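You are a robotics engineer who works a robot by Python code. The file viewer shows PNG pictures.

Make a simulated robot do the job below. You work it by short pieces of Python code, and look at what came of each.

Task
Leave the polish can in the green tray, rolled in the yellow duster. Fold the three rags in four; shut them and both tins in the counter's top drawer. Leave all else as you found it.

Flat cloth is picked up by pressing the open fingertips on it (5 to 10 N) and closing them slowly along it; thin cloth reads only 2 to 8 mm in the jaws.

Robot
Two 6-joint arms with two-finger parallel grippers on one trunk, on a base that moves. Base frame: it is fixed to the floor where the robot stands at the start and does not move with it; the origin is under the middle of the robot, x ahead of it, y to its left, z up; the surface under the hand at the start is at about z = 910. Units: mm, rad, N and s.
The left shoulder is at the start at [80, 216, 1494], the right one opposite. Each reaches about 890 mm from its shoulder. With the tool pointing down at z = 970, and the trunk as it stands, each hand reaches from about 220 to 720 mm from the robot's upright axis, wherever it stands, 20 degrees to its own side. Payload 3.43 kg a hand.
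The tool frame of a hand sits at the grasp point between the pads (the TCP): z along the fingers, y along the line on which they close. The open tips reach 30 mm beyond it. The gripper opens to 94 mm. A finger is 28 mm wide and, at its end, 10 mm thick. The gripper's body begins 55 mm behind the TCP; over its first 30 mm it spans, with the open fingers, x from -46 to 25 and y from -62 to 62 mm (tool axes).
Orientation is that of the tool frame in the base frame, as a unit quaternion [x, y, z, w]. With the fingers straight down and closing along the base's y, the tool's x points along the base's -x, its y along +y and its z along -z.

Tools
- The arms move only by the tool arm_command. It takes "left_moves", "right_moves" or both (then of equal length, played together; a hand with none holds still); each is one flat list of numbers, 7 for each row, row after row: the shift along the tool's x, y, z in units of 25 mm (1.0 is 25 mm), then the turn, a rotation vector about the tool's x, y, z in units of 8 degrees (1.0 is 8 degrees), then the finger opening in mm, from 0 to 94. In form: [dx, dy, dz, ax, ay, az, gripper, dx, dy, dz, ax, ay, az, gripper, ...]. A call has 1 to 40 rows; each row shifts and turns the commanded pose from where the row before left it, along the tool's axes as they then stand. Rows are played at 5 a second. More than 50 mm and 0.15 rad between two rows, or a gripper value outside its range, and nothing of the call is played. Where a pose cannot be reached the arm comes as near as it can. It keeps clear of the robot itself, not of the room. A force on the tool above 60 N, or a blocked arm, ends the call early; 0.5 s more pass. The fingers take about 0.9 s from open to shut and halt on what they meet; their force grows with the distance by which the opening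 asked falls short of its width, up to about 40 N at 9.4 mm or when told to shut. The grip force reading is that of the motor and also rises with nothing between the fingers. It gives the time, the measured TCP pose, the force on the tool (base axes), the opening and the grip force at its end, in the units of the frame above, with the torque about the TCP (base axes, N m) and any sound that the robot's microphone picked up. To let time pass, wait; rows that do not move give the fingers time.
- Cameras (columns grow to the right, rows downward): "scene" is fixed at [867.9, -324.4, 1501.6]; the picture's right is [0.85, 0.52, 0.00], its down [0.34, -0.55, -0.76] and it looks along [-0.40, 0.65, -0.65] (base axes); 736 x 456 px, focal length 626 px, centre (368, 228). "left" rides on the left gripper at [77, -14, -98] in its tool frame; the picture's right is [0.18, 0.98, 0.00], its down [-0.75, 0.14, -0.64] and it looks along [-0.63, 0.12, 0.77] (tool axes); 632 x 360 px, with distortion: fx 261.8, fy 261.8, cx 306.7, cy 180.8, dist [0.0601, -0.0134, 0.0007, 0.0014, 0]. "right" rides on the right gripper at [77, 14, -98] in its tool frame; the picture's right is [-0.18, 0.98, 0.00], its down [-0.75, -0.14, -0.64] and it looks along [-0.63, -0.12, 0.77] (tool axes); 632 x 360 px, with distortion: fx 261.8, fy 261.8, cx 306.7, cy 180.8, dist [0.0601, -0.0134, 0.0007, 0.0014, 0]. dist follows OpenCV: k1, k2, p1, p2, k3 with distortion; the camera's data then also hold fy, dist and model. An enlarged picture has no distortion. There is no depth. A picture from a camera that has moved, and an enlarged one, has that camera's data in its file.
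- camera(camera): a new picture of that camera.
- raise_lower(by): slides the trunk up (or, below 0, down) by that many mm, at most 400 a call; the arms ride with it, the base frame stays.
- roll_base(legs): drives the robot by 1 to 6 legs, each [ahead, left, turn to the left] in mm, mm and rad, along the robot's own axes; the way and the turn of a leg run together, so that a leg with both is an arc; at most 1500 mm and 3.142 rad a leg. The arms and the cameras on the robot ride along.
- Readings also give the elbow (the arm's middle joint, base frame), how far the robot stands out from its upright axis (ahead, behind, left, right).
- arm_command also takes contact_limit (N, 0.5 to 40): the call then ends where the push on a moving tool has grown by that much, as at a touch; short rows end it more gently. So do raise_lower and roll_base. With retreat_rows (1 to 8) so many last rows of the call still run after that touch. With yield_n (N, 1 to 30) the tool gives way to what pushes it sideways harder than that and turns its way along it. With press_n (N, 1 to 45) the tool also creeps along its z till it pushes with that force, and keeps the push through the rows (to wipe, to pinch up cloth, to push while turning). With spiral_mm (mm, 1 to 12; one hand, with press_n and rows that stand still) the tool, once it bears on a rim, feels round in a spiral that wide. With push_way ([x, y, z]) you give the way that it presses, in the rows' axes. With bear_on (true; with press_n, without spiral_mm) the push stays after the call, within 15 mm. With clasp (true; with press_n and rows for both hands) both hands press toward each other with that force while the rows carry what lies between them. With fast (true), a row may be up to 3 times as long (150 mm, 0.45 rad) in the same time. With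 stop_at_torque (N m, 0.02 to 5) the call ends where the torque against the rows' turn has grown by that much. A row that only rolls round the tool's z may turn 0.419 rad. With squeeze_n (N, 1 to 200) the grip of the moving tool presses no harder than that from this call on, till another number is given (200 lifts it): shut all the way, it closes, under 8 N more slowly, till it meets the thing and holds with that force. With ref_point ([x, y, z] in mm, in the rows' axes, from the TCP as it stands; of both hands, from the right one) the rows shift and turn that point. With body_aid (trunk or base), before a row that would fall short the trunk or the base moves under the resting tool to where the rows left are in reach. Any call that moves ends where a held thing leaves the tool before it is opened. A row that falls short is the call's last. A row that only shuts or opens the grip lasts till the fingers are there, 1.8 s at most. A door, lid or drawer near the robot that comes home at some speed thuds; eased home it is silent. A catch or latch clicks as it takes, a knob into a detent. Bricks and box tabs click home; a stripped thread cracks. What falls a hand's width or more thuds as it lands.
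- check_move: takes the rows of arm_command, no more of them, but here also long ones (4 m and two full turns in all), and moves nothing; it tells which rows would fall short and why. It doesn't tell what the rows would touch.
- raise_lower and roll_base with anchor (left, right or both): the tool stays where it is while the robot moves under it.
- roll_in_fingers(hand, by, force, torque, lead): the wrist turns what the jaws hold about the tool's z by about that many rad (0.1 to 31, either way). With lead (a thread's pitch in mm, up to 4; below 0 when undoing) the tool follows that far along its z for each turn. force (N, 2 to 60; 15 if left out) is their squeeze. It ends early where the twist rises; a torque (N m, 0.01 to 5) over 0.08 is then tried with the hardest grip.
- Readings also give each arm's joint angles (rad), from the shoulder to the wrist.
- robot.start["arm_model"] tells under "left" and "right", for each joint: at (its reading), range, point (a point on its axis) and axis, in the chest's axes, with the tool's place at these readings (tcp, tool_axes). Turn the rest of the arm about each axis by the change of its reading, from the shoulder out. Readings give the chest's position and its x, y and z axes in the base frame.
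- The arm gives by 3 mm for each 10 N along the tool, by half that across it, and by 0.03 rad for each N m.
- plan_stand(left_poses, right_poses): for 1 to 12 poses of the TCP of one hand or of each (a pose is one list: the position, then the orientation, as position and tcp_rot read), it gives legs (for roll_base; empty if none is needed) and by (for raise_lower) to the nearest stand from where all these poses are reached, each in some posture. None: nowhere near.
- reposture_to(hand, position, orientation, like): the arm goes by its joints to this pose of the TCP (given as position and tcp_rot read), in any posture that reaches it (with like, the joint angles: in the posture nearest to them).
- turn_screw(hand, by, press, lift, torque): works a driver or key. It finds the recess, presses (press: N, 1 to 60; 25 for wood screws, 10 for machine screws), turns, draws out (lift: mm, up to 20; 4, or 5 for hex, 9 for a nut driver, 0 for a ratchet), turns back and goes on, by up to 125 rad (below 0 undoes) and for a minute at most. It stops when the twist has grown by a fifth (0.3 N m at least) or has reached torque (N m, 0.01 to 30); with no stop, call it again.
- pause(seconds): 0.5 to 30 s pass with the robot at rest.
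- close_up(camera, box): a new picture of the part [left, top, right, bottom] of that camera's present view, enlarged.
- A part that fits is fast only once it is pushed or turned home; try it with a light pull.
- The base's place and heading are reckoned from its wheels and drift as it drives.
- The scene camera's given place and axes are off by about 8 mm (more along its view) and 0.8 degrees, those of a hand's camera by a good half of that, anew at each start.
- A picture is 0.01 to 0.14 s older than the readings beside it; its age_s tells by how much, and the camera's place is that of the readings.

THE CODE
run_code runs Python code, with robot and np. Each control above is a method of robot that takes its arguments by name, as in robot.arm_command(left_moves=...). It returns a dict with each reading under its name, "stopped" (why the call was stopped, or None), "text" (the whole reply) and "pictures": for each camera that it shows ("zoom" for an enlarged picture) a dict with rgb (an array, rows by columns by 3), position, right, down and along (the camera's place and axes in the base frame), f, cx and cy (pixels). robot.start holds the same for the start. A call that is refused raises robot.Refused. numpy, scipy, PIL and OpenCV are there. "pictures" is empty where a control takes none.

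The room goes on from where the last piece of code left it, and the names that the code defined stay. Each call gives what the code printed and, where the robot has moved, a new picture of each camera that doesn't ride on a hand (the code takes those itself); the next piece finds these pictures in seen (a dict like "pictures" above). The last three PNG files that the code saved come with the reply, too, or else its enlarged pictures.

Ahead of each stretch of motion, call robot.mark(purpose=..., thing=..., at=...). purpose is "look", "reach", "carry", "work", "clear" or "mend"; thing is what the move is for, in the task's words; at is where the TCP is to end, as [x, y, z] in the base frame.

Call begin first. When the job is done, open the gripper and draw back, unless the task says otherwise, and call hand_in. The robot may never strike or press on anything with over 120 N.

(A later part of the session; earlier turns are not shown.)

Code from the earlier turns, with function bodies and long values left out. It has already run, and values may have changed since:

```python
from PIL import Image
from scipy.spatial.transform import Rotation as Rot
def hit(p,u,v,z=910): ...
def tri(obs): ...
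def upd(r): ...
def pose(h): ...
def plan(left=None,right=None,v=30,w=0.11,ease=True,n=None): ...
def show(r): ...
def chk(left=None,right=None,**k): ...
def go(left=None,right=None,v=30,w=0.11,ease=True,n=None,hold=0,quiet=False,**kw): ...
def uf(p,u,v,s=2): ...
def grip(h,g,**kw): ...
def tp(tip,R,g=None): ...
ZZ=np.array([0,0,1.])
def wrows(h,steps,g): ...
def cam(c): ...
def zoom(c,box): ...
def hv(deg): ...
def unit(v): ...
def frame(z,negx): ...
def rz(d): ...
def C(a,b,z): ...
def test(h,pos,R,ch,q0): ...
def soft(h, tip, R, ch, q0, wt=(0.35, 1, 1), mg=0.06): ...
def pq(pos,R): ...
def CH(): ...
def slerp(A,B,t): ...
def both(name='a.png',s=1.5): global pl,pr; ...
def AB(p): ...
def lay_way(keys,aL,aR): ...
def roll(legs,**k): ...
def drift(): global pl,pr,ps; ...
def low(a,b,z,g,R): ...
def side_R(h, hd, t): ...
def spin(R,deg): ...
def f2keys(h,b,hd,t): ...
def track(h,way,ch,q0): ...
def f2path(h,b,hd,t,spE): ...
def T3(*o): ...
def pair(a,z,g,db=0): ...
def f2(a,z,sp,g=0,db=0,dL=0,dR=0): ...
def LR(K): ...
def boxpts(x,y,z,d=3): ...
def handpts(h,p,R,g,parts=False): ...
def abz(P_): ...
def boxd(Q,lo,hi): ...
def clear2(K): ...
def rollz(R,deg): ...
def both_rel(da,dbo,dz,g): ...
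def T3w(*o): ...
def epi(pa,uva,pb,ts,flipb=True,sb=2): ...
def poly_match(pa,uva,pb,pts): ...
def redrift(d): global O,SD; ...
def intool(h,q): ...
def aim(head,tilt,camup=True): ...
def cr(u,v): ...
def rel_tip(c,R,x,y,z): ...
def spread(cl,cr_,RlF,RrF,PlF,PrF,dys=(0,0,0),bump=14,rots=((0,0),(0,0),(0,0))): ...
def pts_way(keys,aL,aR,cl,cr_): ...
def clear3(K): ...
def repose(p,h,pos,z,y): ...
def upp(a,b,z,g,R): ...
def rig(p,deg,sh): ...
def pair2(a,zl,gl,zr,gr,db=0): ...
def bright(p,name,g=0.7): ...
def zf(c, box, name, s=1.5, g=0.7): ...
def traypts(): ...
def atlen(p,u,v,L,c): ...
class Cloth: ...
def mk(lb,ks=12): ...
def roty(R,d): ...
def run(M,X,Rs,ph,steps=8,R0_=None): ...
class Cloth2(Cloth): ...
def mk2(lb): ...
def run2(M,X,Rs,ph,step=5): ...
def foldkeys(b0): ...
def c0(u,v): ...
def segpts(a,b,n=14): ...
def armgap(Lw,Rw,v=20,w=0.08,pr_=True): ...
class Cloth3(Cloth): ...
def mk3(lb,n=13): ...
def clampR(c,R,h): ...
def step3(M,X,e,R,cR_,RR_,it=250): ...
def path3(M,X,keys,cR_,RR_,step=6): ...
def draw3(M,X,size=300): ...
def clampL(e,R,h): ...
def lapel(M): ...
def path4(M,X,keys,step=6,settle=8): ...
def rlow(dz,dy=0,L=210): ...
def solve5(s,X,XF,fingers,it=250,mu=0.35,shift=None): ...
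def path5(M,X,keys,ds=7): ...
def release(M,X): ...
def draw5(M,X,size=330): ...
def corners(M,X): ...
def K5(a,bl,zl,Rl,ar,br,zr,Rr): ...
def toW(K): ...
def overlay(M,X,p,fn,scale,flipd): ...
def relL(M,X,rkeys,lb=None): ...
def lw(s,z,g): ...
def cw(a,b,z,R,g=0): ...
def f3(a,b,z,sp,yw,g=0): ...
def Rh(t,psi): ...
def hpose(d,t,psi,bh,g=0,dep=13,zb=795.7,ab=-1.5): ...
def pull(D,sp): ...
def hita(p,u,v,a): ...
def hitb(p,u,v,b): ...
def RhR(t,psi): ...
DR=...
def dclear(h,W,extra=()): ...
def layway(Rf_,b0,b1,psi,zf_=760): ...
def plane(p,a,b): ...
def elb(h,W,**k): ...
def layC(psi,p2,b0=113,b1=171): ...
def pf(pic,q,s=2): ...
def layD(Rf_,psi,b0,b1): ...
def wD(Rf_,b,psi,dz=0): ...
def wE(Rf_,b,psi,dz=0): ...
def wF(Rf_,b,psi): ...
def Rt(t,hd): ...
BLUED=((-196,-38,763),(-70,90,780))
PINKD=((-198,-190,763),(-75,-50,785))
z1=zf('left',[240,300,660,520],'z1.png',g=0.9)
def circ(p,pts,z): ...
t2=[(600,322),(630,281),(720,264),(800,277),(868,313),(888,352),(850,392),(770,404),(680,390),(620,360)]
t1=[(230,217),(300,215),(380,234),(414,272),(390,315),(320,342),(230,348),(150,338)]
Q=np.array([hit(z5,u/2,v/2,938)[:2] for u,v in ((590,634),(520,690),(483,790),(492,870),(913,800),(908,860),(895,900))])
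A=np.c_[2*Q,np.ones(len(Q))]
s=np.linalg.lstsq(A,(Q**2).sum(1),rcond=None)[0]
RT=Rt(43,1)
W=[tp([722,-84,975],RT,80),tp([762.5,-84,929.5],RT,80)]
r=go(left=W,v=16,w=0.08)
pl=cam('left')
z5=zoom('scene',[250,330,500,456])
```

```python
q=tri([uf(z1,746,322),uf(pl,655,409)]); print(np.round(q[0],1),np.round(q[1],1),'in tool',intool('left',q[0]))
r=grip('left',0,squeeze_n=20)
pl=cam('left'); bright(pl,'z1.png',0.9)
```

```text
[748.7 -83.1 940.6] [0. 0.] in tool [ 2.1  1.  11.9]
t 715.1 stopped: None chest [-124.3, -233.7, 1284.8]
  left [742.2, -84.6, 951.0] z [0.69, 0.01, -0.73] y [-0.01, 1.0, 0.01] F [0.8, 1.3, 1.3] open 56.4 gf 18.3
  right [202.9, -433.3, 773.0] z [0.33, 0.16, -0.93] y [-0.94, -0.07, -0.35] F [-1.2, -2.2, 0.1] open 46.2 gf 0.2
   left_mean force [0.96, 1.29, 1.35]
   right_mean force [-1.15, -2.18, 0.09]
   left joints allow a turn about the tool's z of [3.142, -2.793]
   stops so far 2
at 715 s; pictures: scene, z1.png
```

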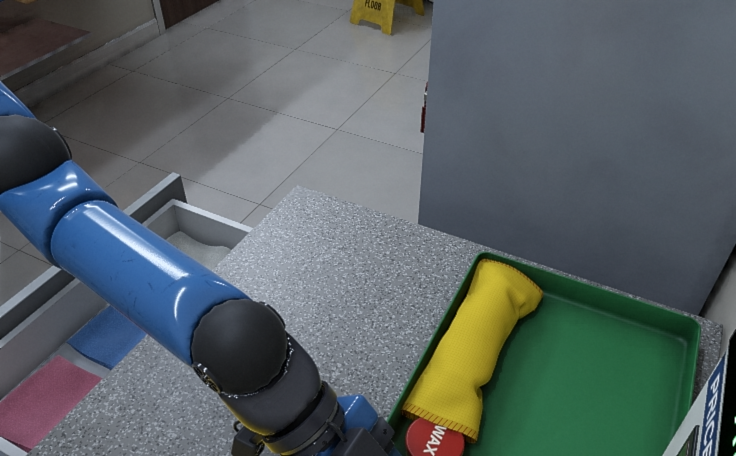

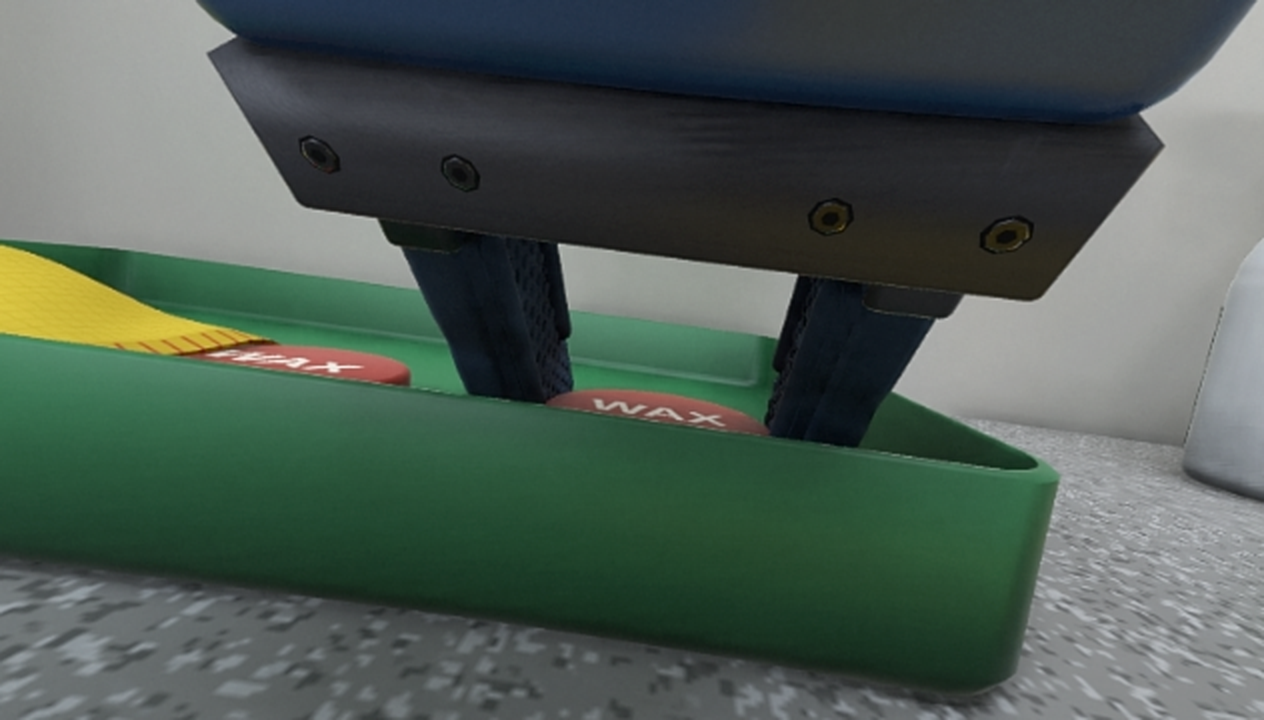

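```python
def tinway(x0,y0,b1):
    y1=C(0,b1,0)[1]
    return [tp([x0-4,y0,955],Rt(43,1),0),tp([x0-30,y0,985],Rt(43,1),0),tp([610,y0+(y1-y0)*0.45,985],Rt(42,2),0),tp(C(60,b1,958),Rt(41,3),0),tp(C(-18,b1,945),Rt(40,4),0),tp(C(-37,b1,912),Rt(40,4),0),tp(C(-37,b1,858),Rt(41,4),0),tp(C(-24,b1,815),Rt(43,4),0),tp(C(-16,b1,790),Rt(43,4),0)]
W=tinway(762.5,-84,-70)
r=chk(left=W+[tp(C(-16,-70,776),Rt(43,4),0)],v=28,w=0.1)
p0,R0_=pose('left'); tin_t=R0_.T@(np.array([750.5,-84.5,915])-p0); ax_t=R0_.T@ZZ
def tinpts(p,R):
    c=p+R@tin_t; a=R@ax_t; e1=np.cross(a,[0,1,0]); e1/=np.linalg.norm(e1); e2=np.cross(a,e1)
    return np.array([c+a*h+29*(np.cos(t)*e1+np.sin(t)*e2) for h in (0,12,23) for t in np.linspace(0,6.28,24)])
pl_=plan(W,None,v=28,w=0.1)['left']
for w in list(zip(*pl_)):
    w=(w[0],w[1],57); Q=abz(handpts('left',*w)); T_=abz(tinpts(*w[:2]))
    print(AB(w[0]+30*w[1][:,2]).round(),'hand',[round(boxd(Q,*o)) for o in DR+[BLUED,PINKD]],'tin: slab',round(boxd(T_,*DR[5])),'floor',round(boxd(T_,*DR[4])),'rim',round(boxd(tinpts(*w[:2]),(696,-160,910),(708,0,950))))
```

```text
24 rows: every row is in reach
[ 382. -114.  929.] hand [436, 431, 394, 214, 171, 9, 73, 334, 328] tin: slab 5 floor 158 rim 14
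[ 382. -114.  940.] hand [438, 435, 398, 221, 181, 21, 84, 341, 335] tin: slab 16 floor 168 rim 13
[ 376. -114.  961.] hand [439, 438, 404, 231, 199, 41, 103, 350, 344] tin: slab 36 floor 187 rim 7
[ 358. -112.  984.] hand [430, 431, 405, 233, 216, 64, 113, 352, 346] tin: slab 59 floor 207 rim 19
[ 335. -110.  985.] hand [411, 412, 396, 221, 214, 66, 108, 337, 331] tin: slab 61 floor 208 rim 21
[ 309. -107.  985.] hand [388, 390, 386, 207, 213, 66, 106, 318, 312] tin: slab 61 floor 208 rim 21
[ 281. -103.  985.] hand [363, 367, 376, 195, 213, 66, 106, 299, 293] tin: slab 61 floor 208 rim 28
[252. -99. 985.] hand [338, 344, 363, 186, 213, 66, 106, 281, 275] tin: slab 61 floor 208 rim 53
[224. -95. 985.] hand [316, 322, 351, 182, 213, 66, 106, 265, 259] tin: slab 60 floor 207 rim 79
[198. -90. 983.] hand [293, 302, 339, 180, 211, 64, 104, 251, 245] tin: slab 59 floor 206 rim 105
[172. -86. 980.] hand [270, 280, 328, 179, 207, 60, 100, 237, 231] tin: slab 55 floor 202 rim 130
[145. -81. 975.] hand [247, 258, 318, 176, 203, 56, 96, 224, 218] tin: slab 50 floor 197 rim 157
[119. -77. 970.] hand [225, 235, 308, 162, 197, 50, 90, 213, 207] tin: slab 45 floor 192 rim 183
[ 92. -73. 964.] hand [202, 212, 299, 150, 192, 45, 85, 205, 199] tin: slab 39 floor 186 rim 209
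[ 66. -70. 959.] hand [179, 190, 293, 143, 187, 40, 80, 200, 194] tin: slab 34 floor 181 rim 236
[ 38. -69. 955.] hand [156, 171, 291, 139, 183, 36, 77, 192, 190] tin: slab 30 floor 177 rim 264
[  8. -70. 952.] hand [135, 154, 290, 136, 180, 33, 82, 176, 173] tin: slab 27 floor 174 rim 293
[-16. -70. 946.] hand [118, 141, 288, 132, 174, 38, 92, 163, 160] tin: slab 21 floor 168 rim 317
[-33. -70. 927.] hand [93, 118, 280, 118, 155, 34, 89, 140, 137] tin: slab 17 floor 149 rim 334
[-37. -70. 900.] hand [67, 90, 271, 101, 128, 26, 74, 113, 110] tin: slab 20 floor 122 rim 338
[-37. -70. 873.] hand [46, 63, 261, 88, 101, 26, 65, 87, 83] tin: slab 20 floor 95 rim 339
[-35. -70. 846.] hand [28, 38, 253, 78, 74, 29, 62, 62, 60] tin: slab 24 floor 69 rim 341
[-26. -70. 821.] hand [16, 25, 248, 68, 48, 38, 54, 46, 46] tin: slab 42 floor 43 rim 337
[-19. -70. 800.] hand [21, 15, 246, 61, 28, 46, 56, 37, 30] tin: slab 61 floor 23 rim 336
[-16. -70. 790.] hand [25, 11, 246, 60, 17, 42, 60, 32, 20] tin: slab 71 floor 13 rim 336
at 715 s; pictures: scene
```

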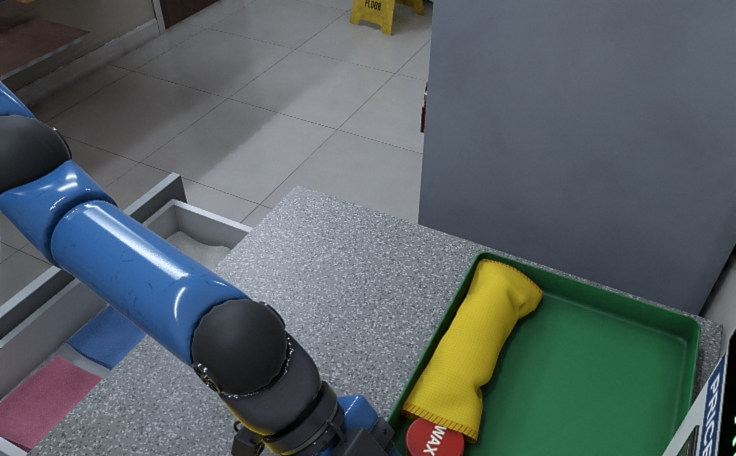

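```python
def tinway(x0,y0,b1):
    y1=C(0,b1,0)[1]
    return [tp([x0-2,y0,962],Rt(43,1),0),tp([x0-22,y0,988],Rt(43,1),0),tp([610,y0+(y1-y0)*0.45,987],Rt(42,2),0),tp(C(60,b1,960),Rt(41,3),0),tp(C(-16,b1,947),Rt(40,4),0),tp(C(-36,b1,912),Rt(40,4),0),tp(C(-35,b1,858),Rt(41,4),0),tp(C(-20,b1,818),Rt(43,4),0),tp(C(-11,b1,790),Rt(43,4),0)]
W=tinway(762.5,-84,-70)
r=chk(left=W,v=26,w=0.1)
robot.mark(purpose='carry',thing='tin',at=[float(x) for x in tp(C(-11,-70,777),Rt(43,4))[0]])
r=go(left=W,v=26,w=0.1)
both('a.png')
```

```text
26 rows: every row is in reach
left miss [-0.2 -1.4  0.9] ang 0.6
t 720.8 stopped: None chest [-124.1, -233.7, 1284.8]
  left [346.6, -69.8, 812.8] z [0.67, 0.05, -0.74] y [-0.07, 1.0, -0.0] F [1.0, 0.4, 1.4] open 56.4 gf 18.5
  right [202.9, -433.3, 773.0] z [0.33, 0.16, -0.93] y [-0.94, -0.07, -0.35] F [-0.9, -2.1, -0.6] open 46.2 gf 0.1
   left joints allow a turn about the tool's z of [3.316, -2.618]
   stops so far 2
at 721 s; pictures: scene, a.png
```

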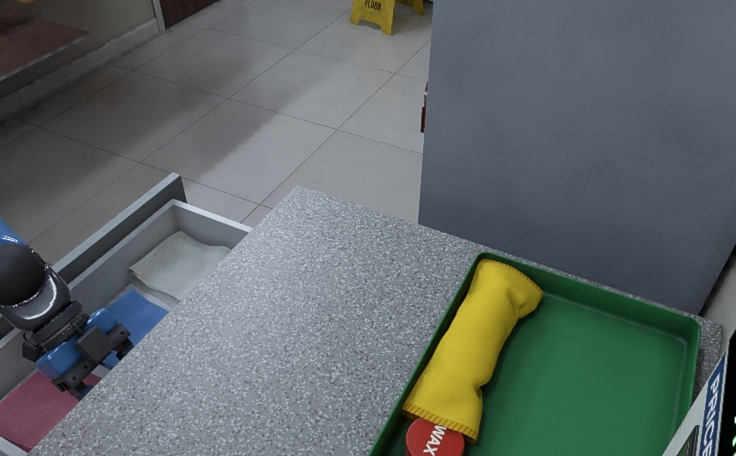

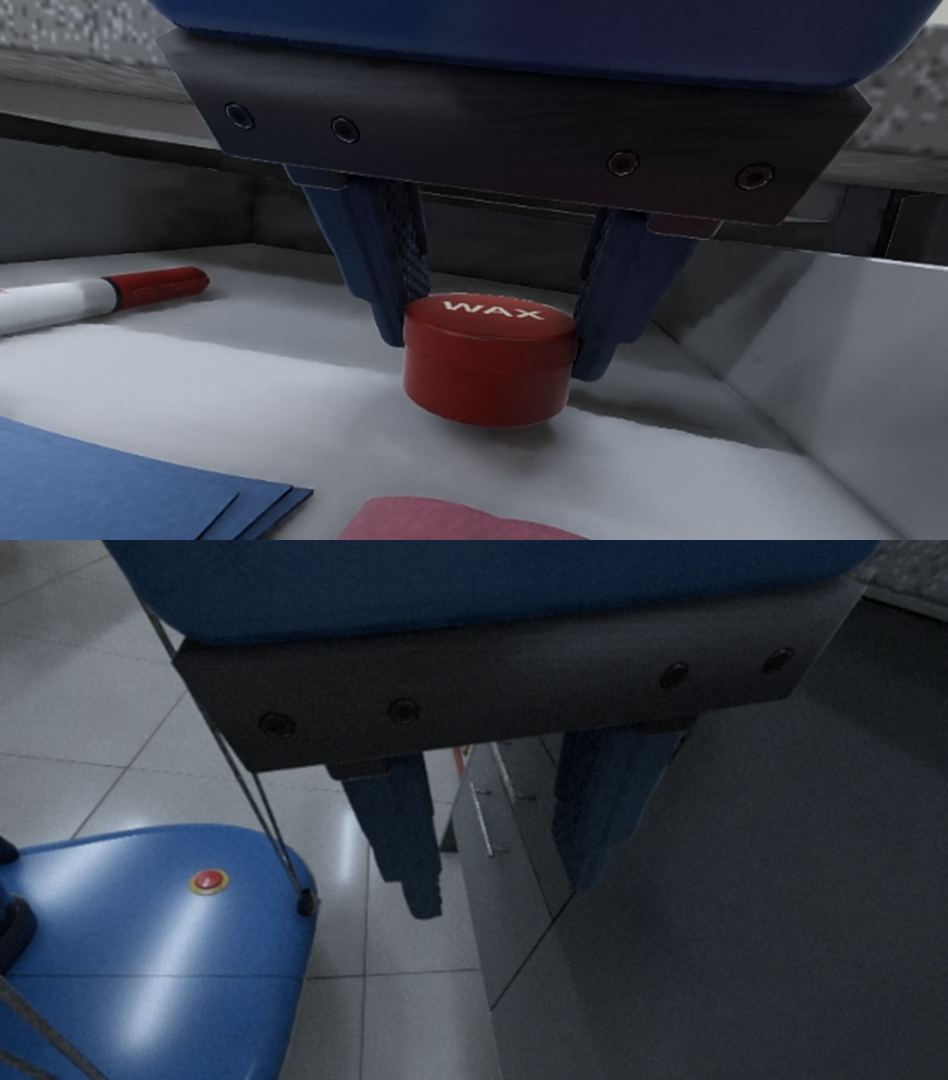

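```python
print('front bottom edge',AB(hita(*uf(pl,487,426,1.5),-51)),'front top edge',AB(hita(*uf(pl,490,338,1.5),-52)))
r=upd(robot.arm_command(left_moves=wrows('left',[[0,0,-5],[0,0,-4],[0,0,-3],[0,0,-2],[0,0,-1.5],[0,0,-1.5]],0),contact_limit=5)); show(r)
p,R=pose('left'); print(AB(p+30*R[:,2]))
pl=cam('left'); bright(pl,'z1.png',0.8)
```

```text
front bottom edge [-51.  -76.4 774.6] front top edge [-52.  -73.8 800.3]
t 722.2 stopped: None chest [-124.6, -233.9, 1284.8]
  left [346.3, -70.2, 797.7] z [0.68, 0.05, -0.73] y [-0.07, 1.0, 0.0] F [0.8, 0.7, 4.6] open 56.4 gf 18.3
  right [202.7, -433.4, 773.1] z [0.33, 0.16, -0.93] y [-0.94, -0.07, -0.35] F [-0.9, -2.1, -0.7] open 46.2 gf 0.0
   left joints allow a turn about the tool's z of [3.316, -2.618]
   stops so far 2
[-11.5 -71.6 775.8]
at 722 s; pictures: scene, z1.png
```

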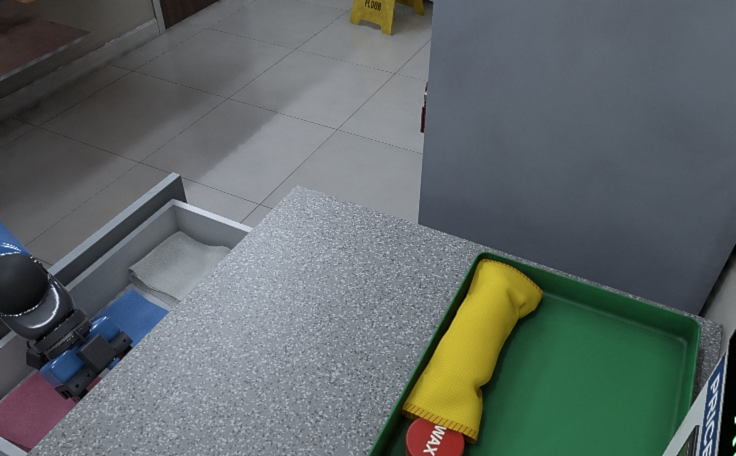

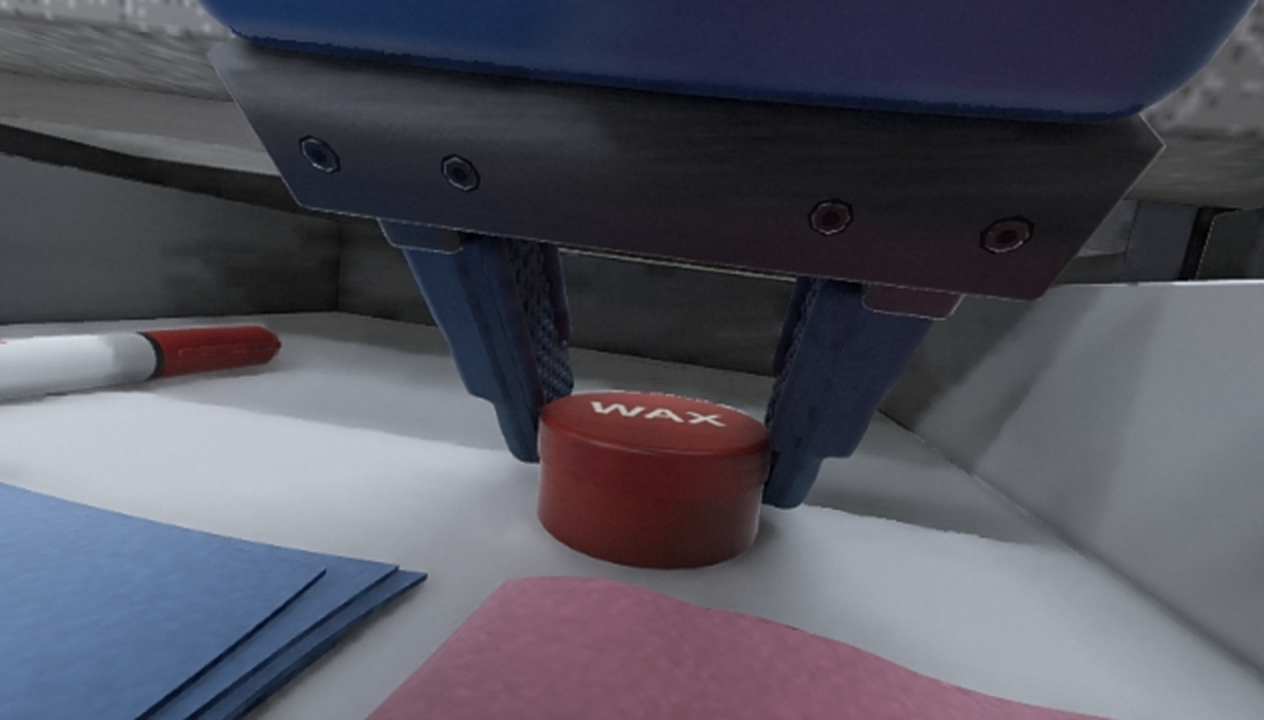

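```python
RP=Rot.from_euler('x',8,degrees=True).as_matrix()@Rt(43,1); print(np.round(RP,2))
def corner(c,R,g): return (np.array(c,float)-R@[14,g/2,30],R,g)
pre=corner([743,7,947],RP,72)
W0=[tp(C(-11.5,-71.5,777),Rt(43,4),74)]
W=[tp(C(-18,-71,805),Rt(43,4),74),tp(C(-33,-70,852),Rt(41,4),74),tp(C(-33,-68,912),Rt(40,4),74),tp(C(-8,-66,948),Rt(40,4),74),tp(C(80,-62,965),Rt(41,3),72),tp([620,-32,990],slerp(Rt(42,2),RP,0.6),72),(pre[0]+[-18,0,28],RP,72),pre]
r=chk(left=W0+W,v=28,w=0.1)
pl_=plan(W,None,v=28,w=0.1)['left']
for w in list(zip(*pl_)):
    Q=abz(handpts('left',*w)); print(AB(w[0]+30*w[1][:,2]).round(),[round(boxd(Q,*o)) for o in (DR[0],DR[1],DR[5],BLUED,PINKD)],'rim',round(boxd(handpts('left',*w),(690,-160,910),(705,60,950))),'roll',round(boxd(handpts('left',*w),(695,45,910),(780,280,962))))
```

```text
[[-0.73 -0.02  0.68]
 [ 0.08  0.99  0.11]
 [-0.68  0.14 -0.72]]
23 rows: every row is in reach
[-12. -72. 776.] [29, 15, 38, 29, 5] rim 336 roll 357
[-14. -71. 787.] [27, 13, 40, 32, 16] rim 334 roll 353
[-19. -71. 808.] [22, 21, 42, 42, 38] rim 330 roll 348
[-29. -70. 834.] [23, 34, 32, 54, 53] rim 334 roll 351
[-33. -70. 860.] [40, 53, 22, 76, 73] rim 333 roll 351
[-33. -69. 888.] [60, 79, 22, 102, 99] rim 331 roll 349
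[-33. -68. 914.] [82, 106, 26, 128, 125] rim 331 roll 348
[-18. -67. 940.] [112, 135, 35, 157, 153] rim 316 roll 334
[  3. -65. 952.] [133, 153, 34, 174, 172] rim 296 roll 312
[ 29. -64. 958.] [153, 169, 39, 191, 188] rim 270 roll 286
[ 59. -63. 962.] [176, 189, 43, 203, 198] rim 242 roll 257
[ 87. -62. 966.] [199, 210, 47, 207, 201] rim 214 roll 229
[114. -59. 971.] [222, 232, 51, 213, 207] rim 189 roll 202
[141. -57. 977.] [245, 255, 56, 222, 217] rim 163 roll 175
[168. -54. 982.] [268, 277, 61, 235, 230] rim 138 roll 150
[196. -53. 986.] [291, 299, 64, 248, 244] rim 114 roll 125
[223. -52. 989.] [314, 321, 66, 263, 259] rim 91 roll 101
[250. -53. 990.] [336, 342, 67, 278, 274] rim 69 roll 79
[280. -54. 989.] [361, 365, 65, 295, 292] rim 48 roll 59
[310. -55. 987.] [387, 389, 63, 314, 311] rim 26 roll 41
[338. -57. 984.] [410, 411, 59, 331, 328] rim 19 roll 34
[360. -58. 979.] [428, 428, 54, 344, 340] rim 25 roll 32
[372. -59. 963.] [434, 432, 37, 342, 338] rim 22 roll 28
[377. -59. 952.] [435, 433, 26, 338, 335] rim 18 roll 23
at 722 s; pictures: scene
```

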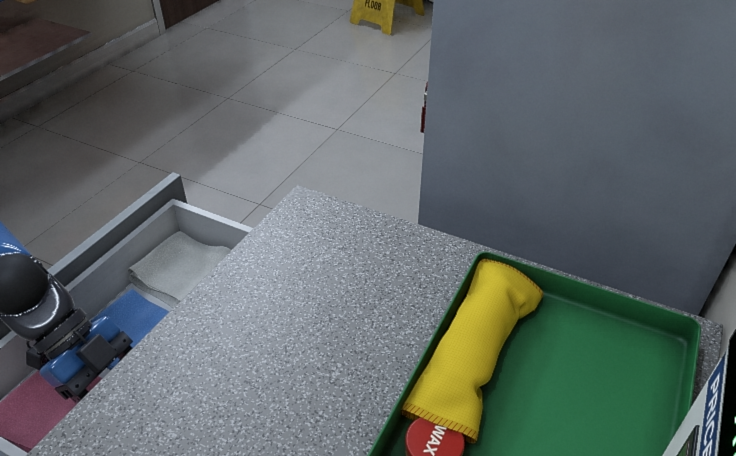

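```python
robot.mark(purpose='clear',thing='tin',at=[float(x) for x in W[2][0]])
r=go(left=W0,n=2,ease=False,hold=1,quiet=True); print(r['left_opening'])
robot.mark(purpose='reach',thing='second tin',at=[float(x) for x in W[-1][0]])
r=go(left=W,v=27,w=0.1)
pl=cam('left'); bright(pl,'z1.png',0.9)
z5=zoom('scene',[330,350,530,456]); Image.fromarray(z5['rgb']).resize((z5['rgb'].shape[1]*2,z5['rgb'].shape[0]*2),Image.LANCZOS).save('z3.png')
z1=zf('left',[150,200,560,400],'z2.png',g=0.8)
```

```text
74.5
left miss [ 1.2 -1.8 -0.5] ang 0.3
t 728.4 stopped: None chest [-123.9, -233.8, 1284.8]
  left [734.6, -35.0, 972.6] z [0.68, 0.11, -0.72] y [-0.01, 0.99, 0.14] F [0.6, 1.2, 1.4] open 71.4 gf 0.0
  right [203.0, -433.3, 772.9] z [0.33, 0.16, -0.93] y [-0.94, -0.07, -0.35] F [-0.9, -2.2, -0.6] open 46.2 gf 0.0
   left joints allow a turn about the tool's z of [2.967, -2.793]
   stops so far 2
at 728 s; pictures: scene, z1.png, z3.png, z2.png
```

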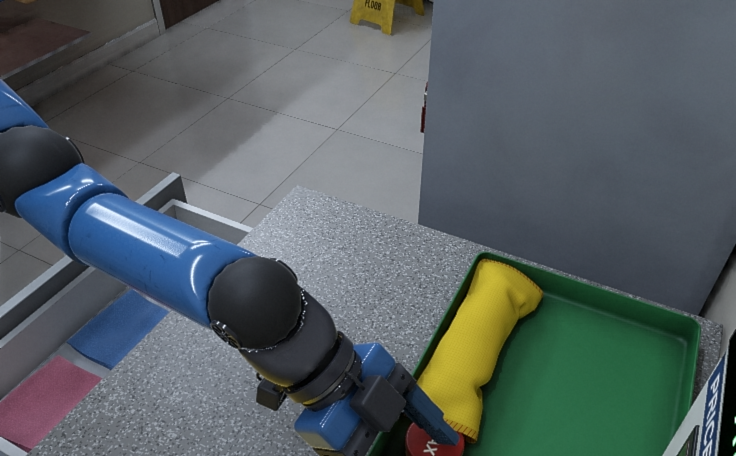

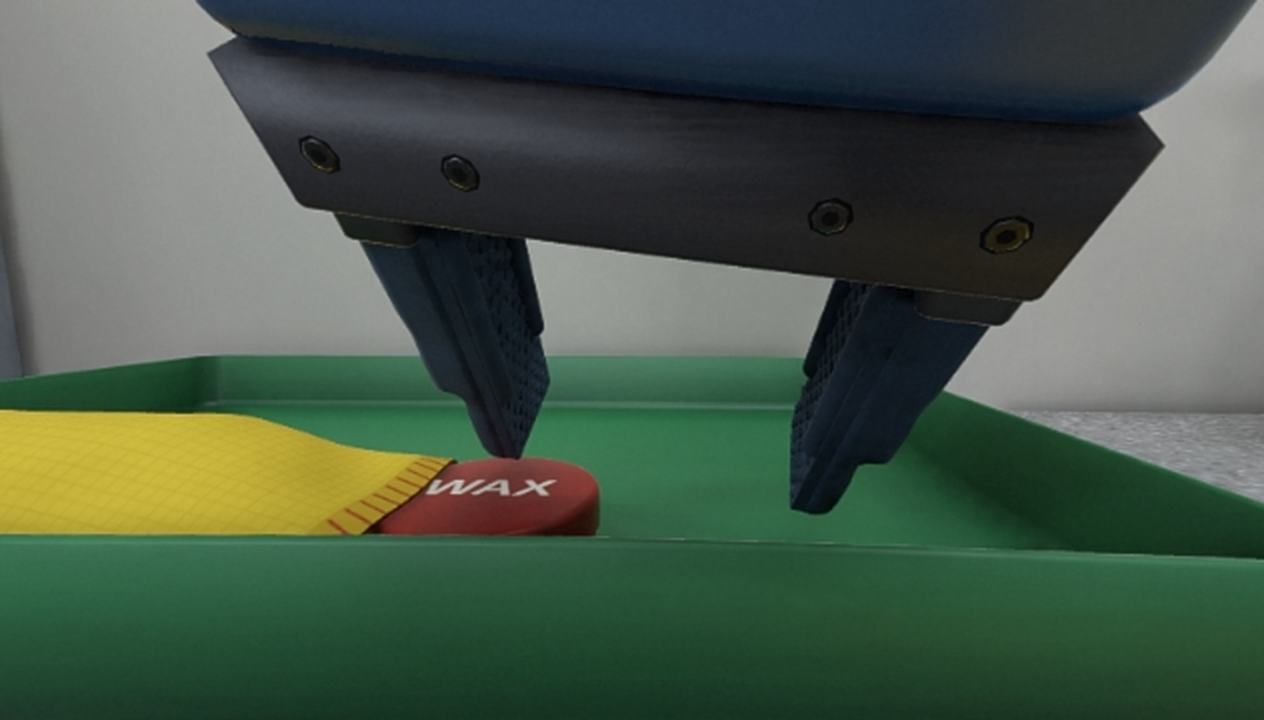

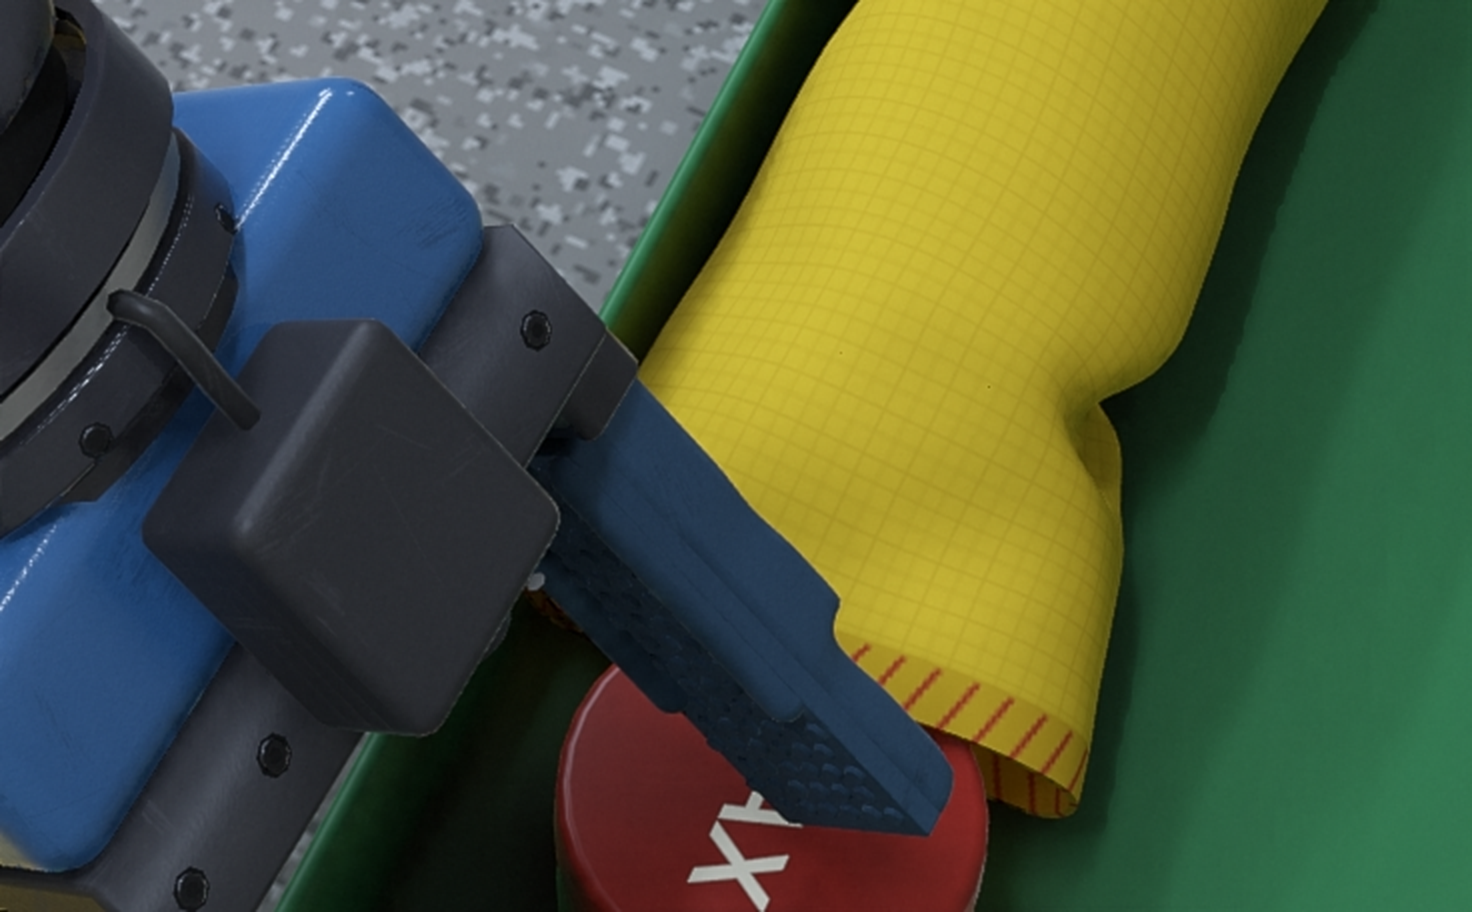

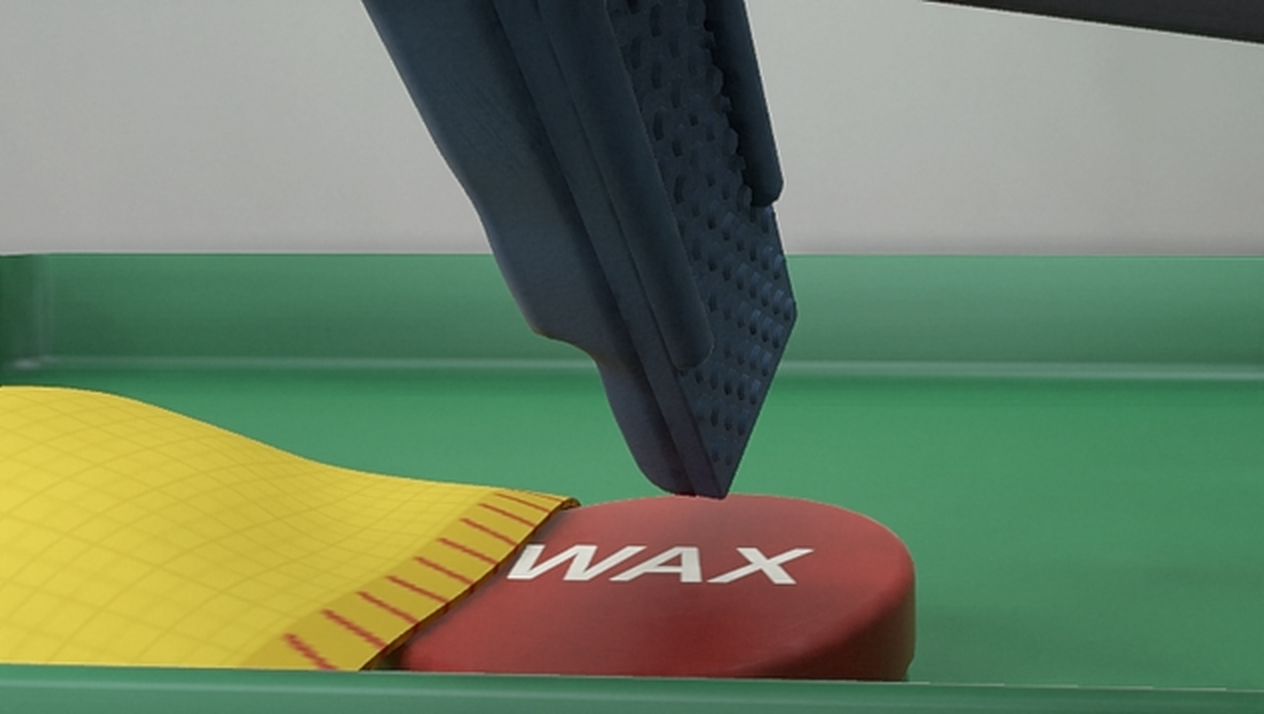

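```python
p,R=pose('left'); pw=[float(x) for x in R.T@np.array([0,0,-1.])]
d=np.array([7,-52,0.]); ks=np.array([0.4,0.8,1,1,1,1,1,1,0.8,0.4]); ks/=ks.sum()
robot.mark(purpose='work',thing='second tin',at=[float(x) for x in p+d+[0,4,-8]])
r=upd(robot.arm_command(left_moves=wrows('left',[[0,3,-3],[0,1,-2],[0,0,0],[0,0,0],[0,0,0]]+[d*k for k in ks],72),press_n=4,push_way=pw)); show(r)
p,R=pose('left'); print('corner',np.round(p+R@[14,36,30],1))
pl=cam('left'); bright(pl,'z1.png',0.9)
z5=zoom('scene',[330,300,560,456]); Image.fromarray(z5['rgb']).resize((z5['rgb'].shape[1]*2,z5['rgb'].shape[0]*2),Image.LANCZOS).save('z3.png')
z1=zf('left',[100,200,510,430],'z2.png',g=0.8)
```

```text
t 731.8 stopped: None chest [-124.5, -233.6, 1284.8]
  left [740.8, -82.5, 966.0] z [0.68, 0.11, -0.72] y [-0.01, 0.99, 0.14] F [1.3, 3.7, 3.7] open 71.6 gf 1.2
  right [202.7, -433.2, 773.1] z [0.33, 0.16, -0.93] y [-0.94, -0.07, -0.35] F [-0.9, -2.1, -0.6] open 46.2 gf 0.0
   left joints allow a turn about the tool's z of [3.142, -2.793]
   stops so far 2
corner [750.5 -42.2 940. ]
at 732 s; pictures: scene, z1.png, z3.png, z2.png
```

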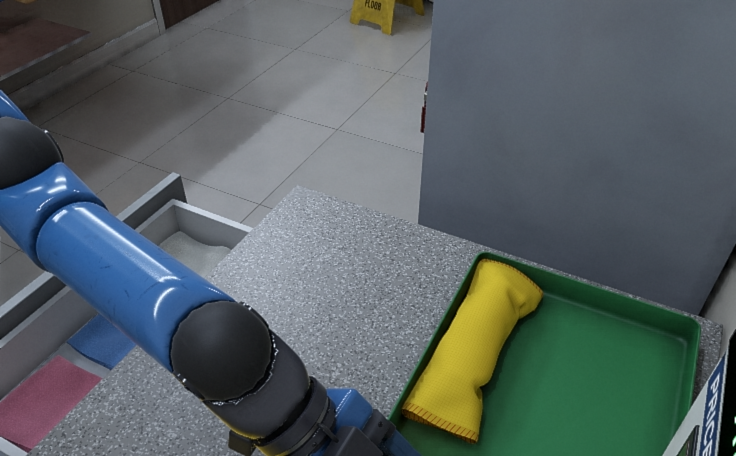

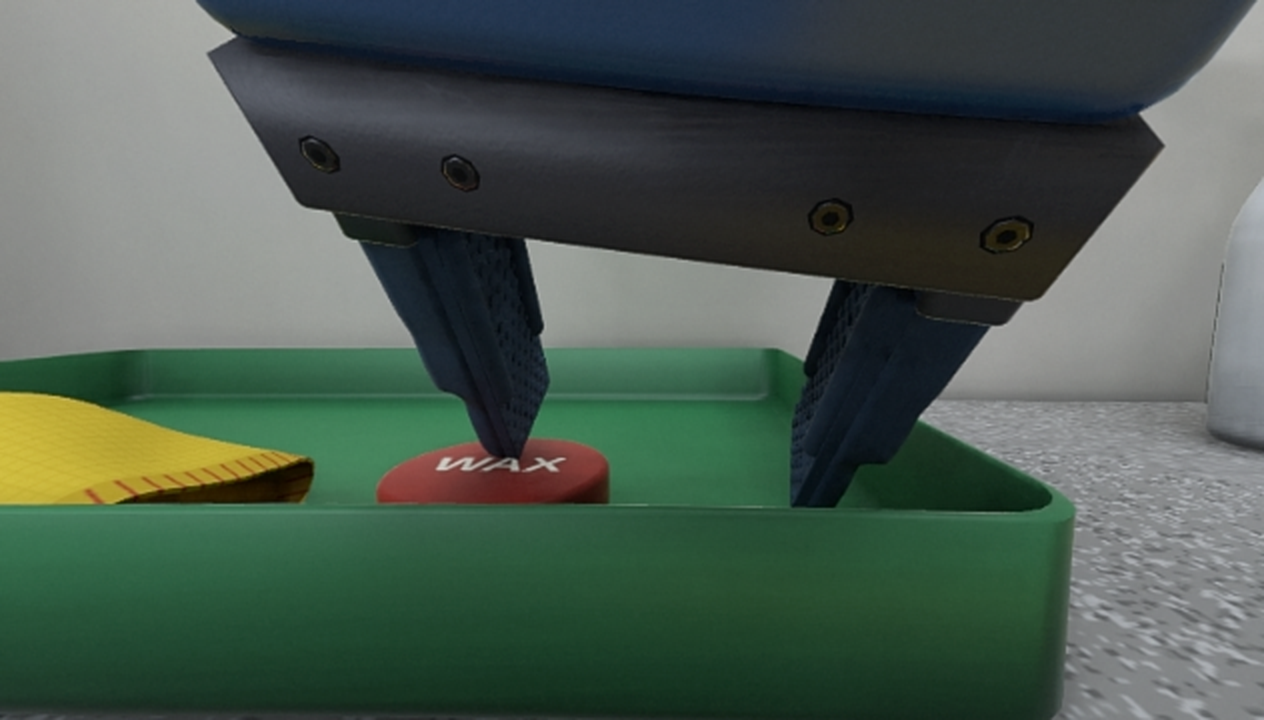

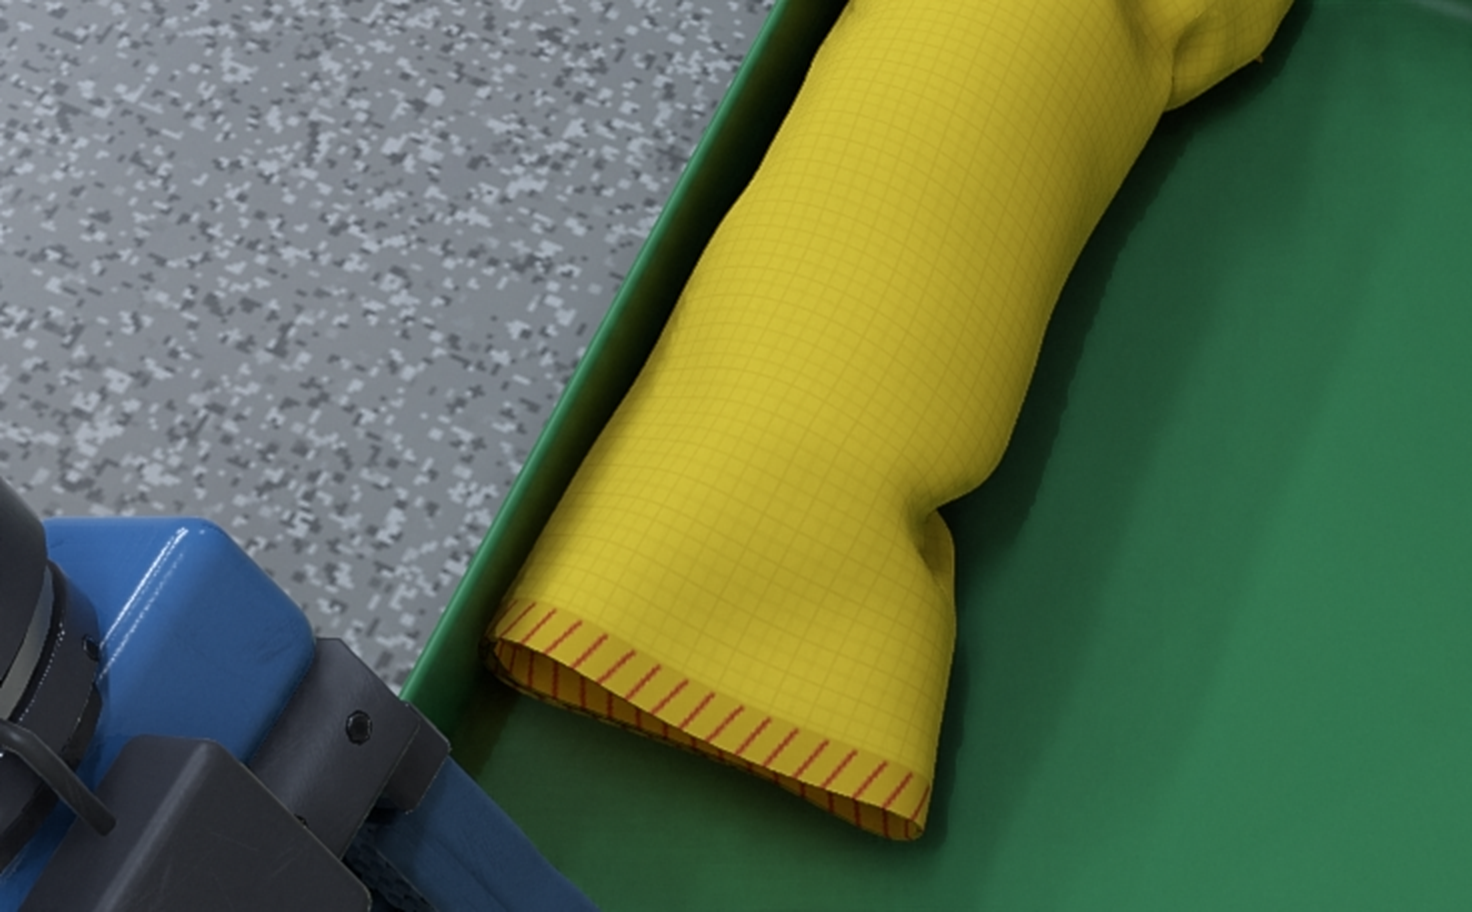

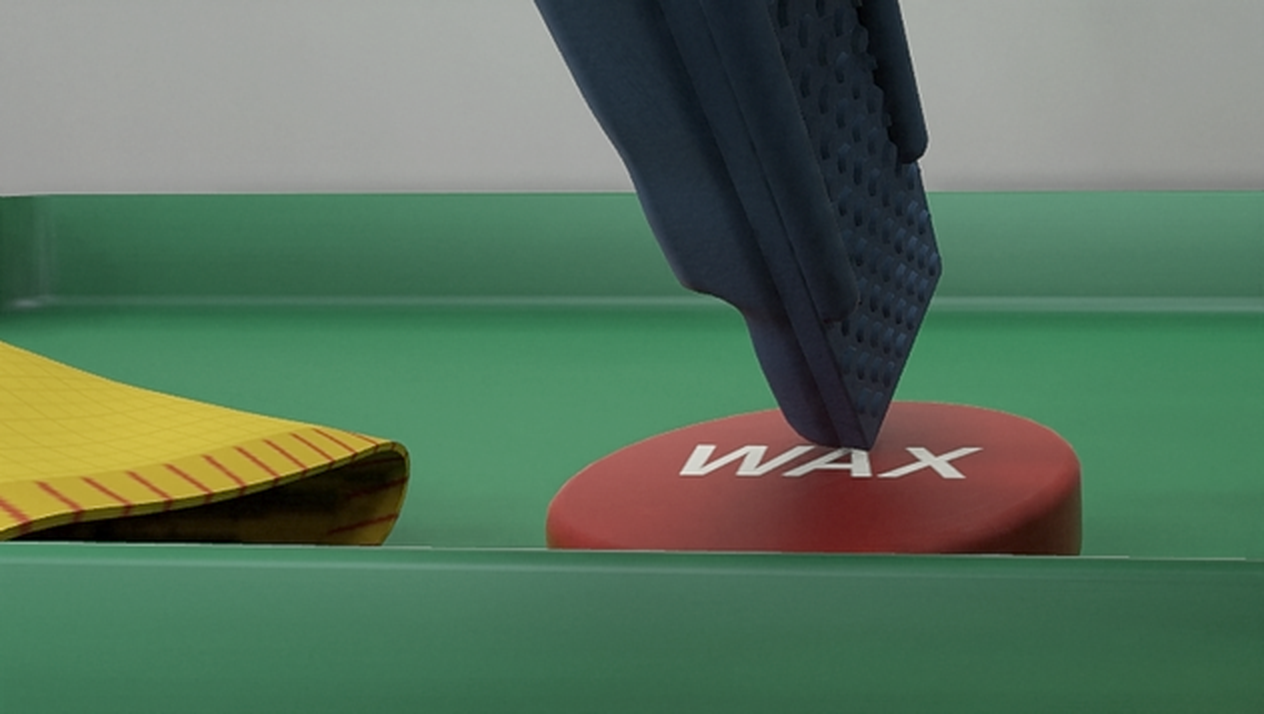

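```python
for z in (939,940.5): print(z,circ(z1,[(548,515),(600,460),(720,418),(890,401),(1020,418),(1080,465),(1040,505),(940,535)],z))
print('hem',[np.round(hit(z5,u/2,v/2,z)).tolist() for u,v,z in ((490,655,935),(700,745,925),(920,835,928))],np.round(hit(*uf(z1,405,455),935)))
print('rim',[np.round(hit(*uf(pl,u,v),949)).tolist() for u,v in ((100,505),(500,504),(900,508))])
```

```text
939 (array([748.5, -37.4]), 28.7)
940.5 (array([744.1, -39.4]), 27.7)
hem [[700.0, 22.0, 935.0], [738.0, 32.0, 925.0], [779.0, 34.0, 928.0]] [758.  26. 935.]
rim [[694.0, 10.0, 949.0], [701.0, -59.0, 949.0], [707.0, -127.0, 949.0]]
at 732 s; pictures: none, as the robot has not moved
```

```python
RT=Rt(43,1); RM=slerp(RP,RT,0.5)
W=[corner([749,-39,947],RP,73),corner([747,-18,950],slerp(RP,RT,0.3),76),corner([747,-2,944],RM,77),tp([758,-38.5,929.5],RT,77)]
r=chk(left=W,v=11,w=0.06)
pl_=plan(W,None,v=11,w=0.06)['left']
for p,R,g in zip(*pl_): print(np.round(p+R@[14,g/2,30],1),np.round(p+R@[14,-g/2,30],1))
robot.mark(purpose='reach',thing='second tin',at=[float(x) for x in W[-1][0]])
r=go(left=W,v=11,w=0.06)
pl=cam('left'); bright(pl,'z1.png',0.9)
```

```text
8 rows: every row is in reach
[750.5 -42.2 940. ] [ 751.4 -113.5  929.7]
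[749.6 -40.7 944.5] [ 750.7 -112.6  934.3]
[748.3 -35.5 948.4] [ 749.6 -108.6  938.8]
[747.2 -24.2 950. ] [748.5 -98.9 941.9]
[747.  -12.8 949.2] [748.3 -88.8 942.3]
[747.   -2.7 944.8] [748.3 -79.4 939.2]
[747.   -0.4 936.6] [748.4 -77.3 933.4]
[747.1   0.1 926.1] [748.4 -76.9 925. ]
[747.1  -0.2 920. ] [748.4 -77.2 920. ]
left miss [ 0.6 -0.  -1.7] ang 0.3
t 733.6 stopped: None chest [-124.0, -233.6, 1284.8]
  left [738.1, -38.9, 949.7] z [0.68, 0.01, -0.73] y [-0.01, 1.0, -0.0] F [0.8, 0.6, 1.8] open 77.5 gf 0.1
  right [203.0, -433.2, 773.0] z [0.33, 0.16, -0.93] y [-0.94, -0.07, -0.35] F [-0.8, -1.7, -0.1] open 46.2 gf 0.0
   left joints allow a turn about the tool's z of [2.967, -2.793]
   stops so far 2
at 734 s; pictures: scene, z1.png
```

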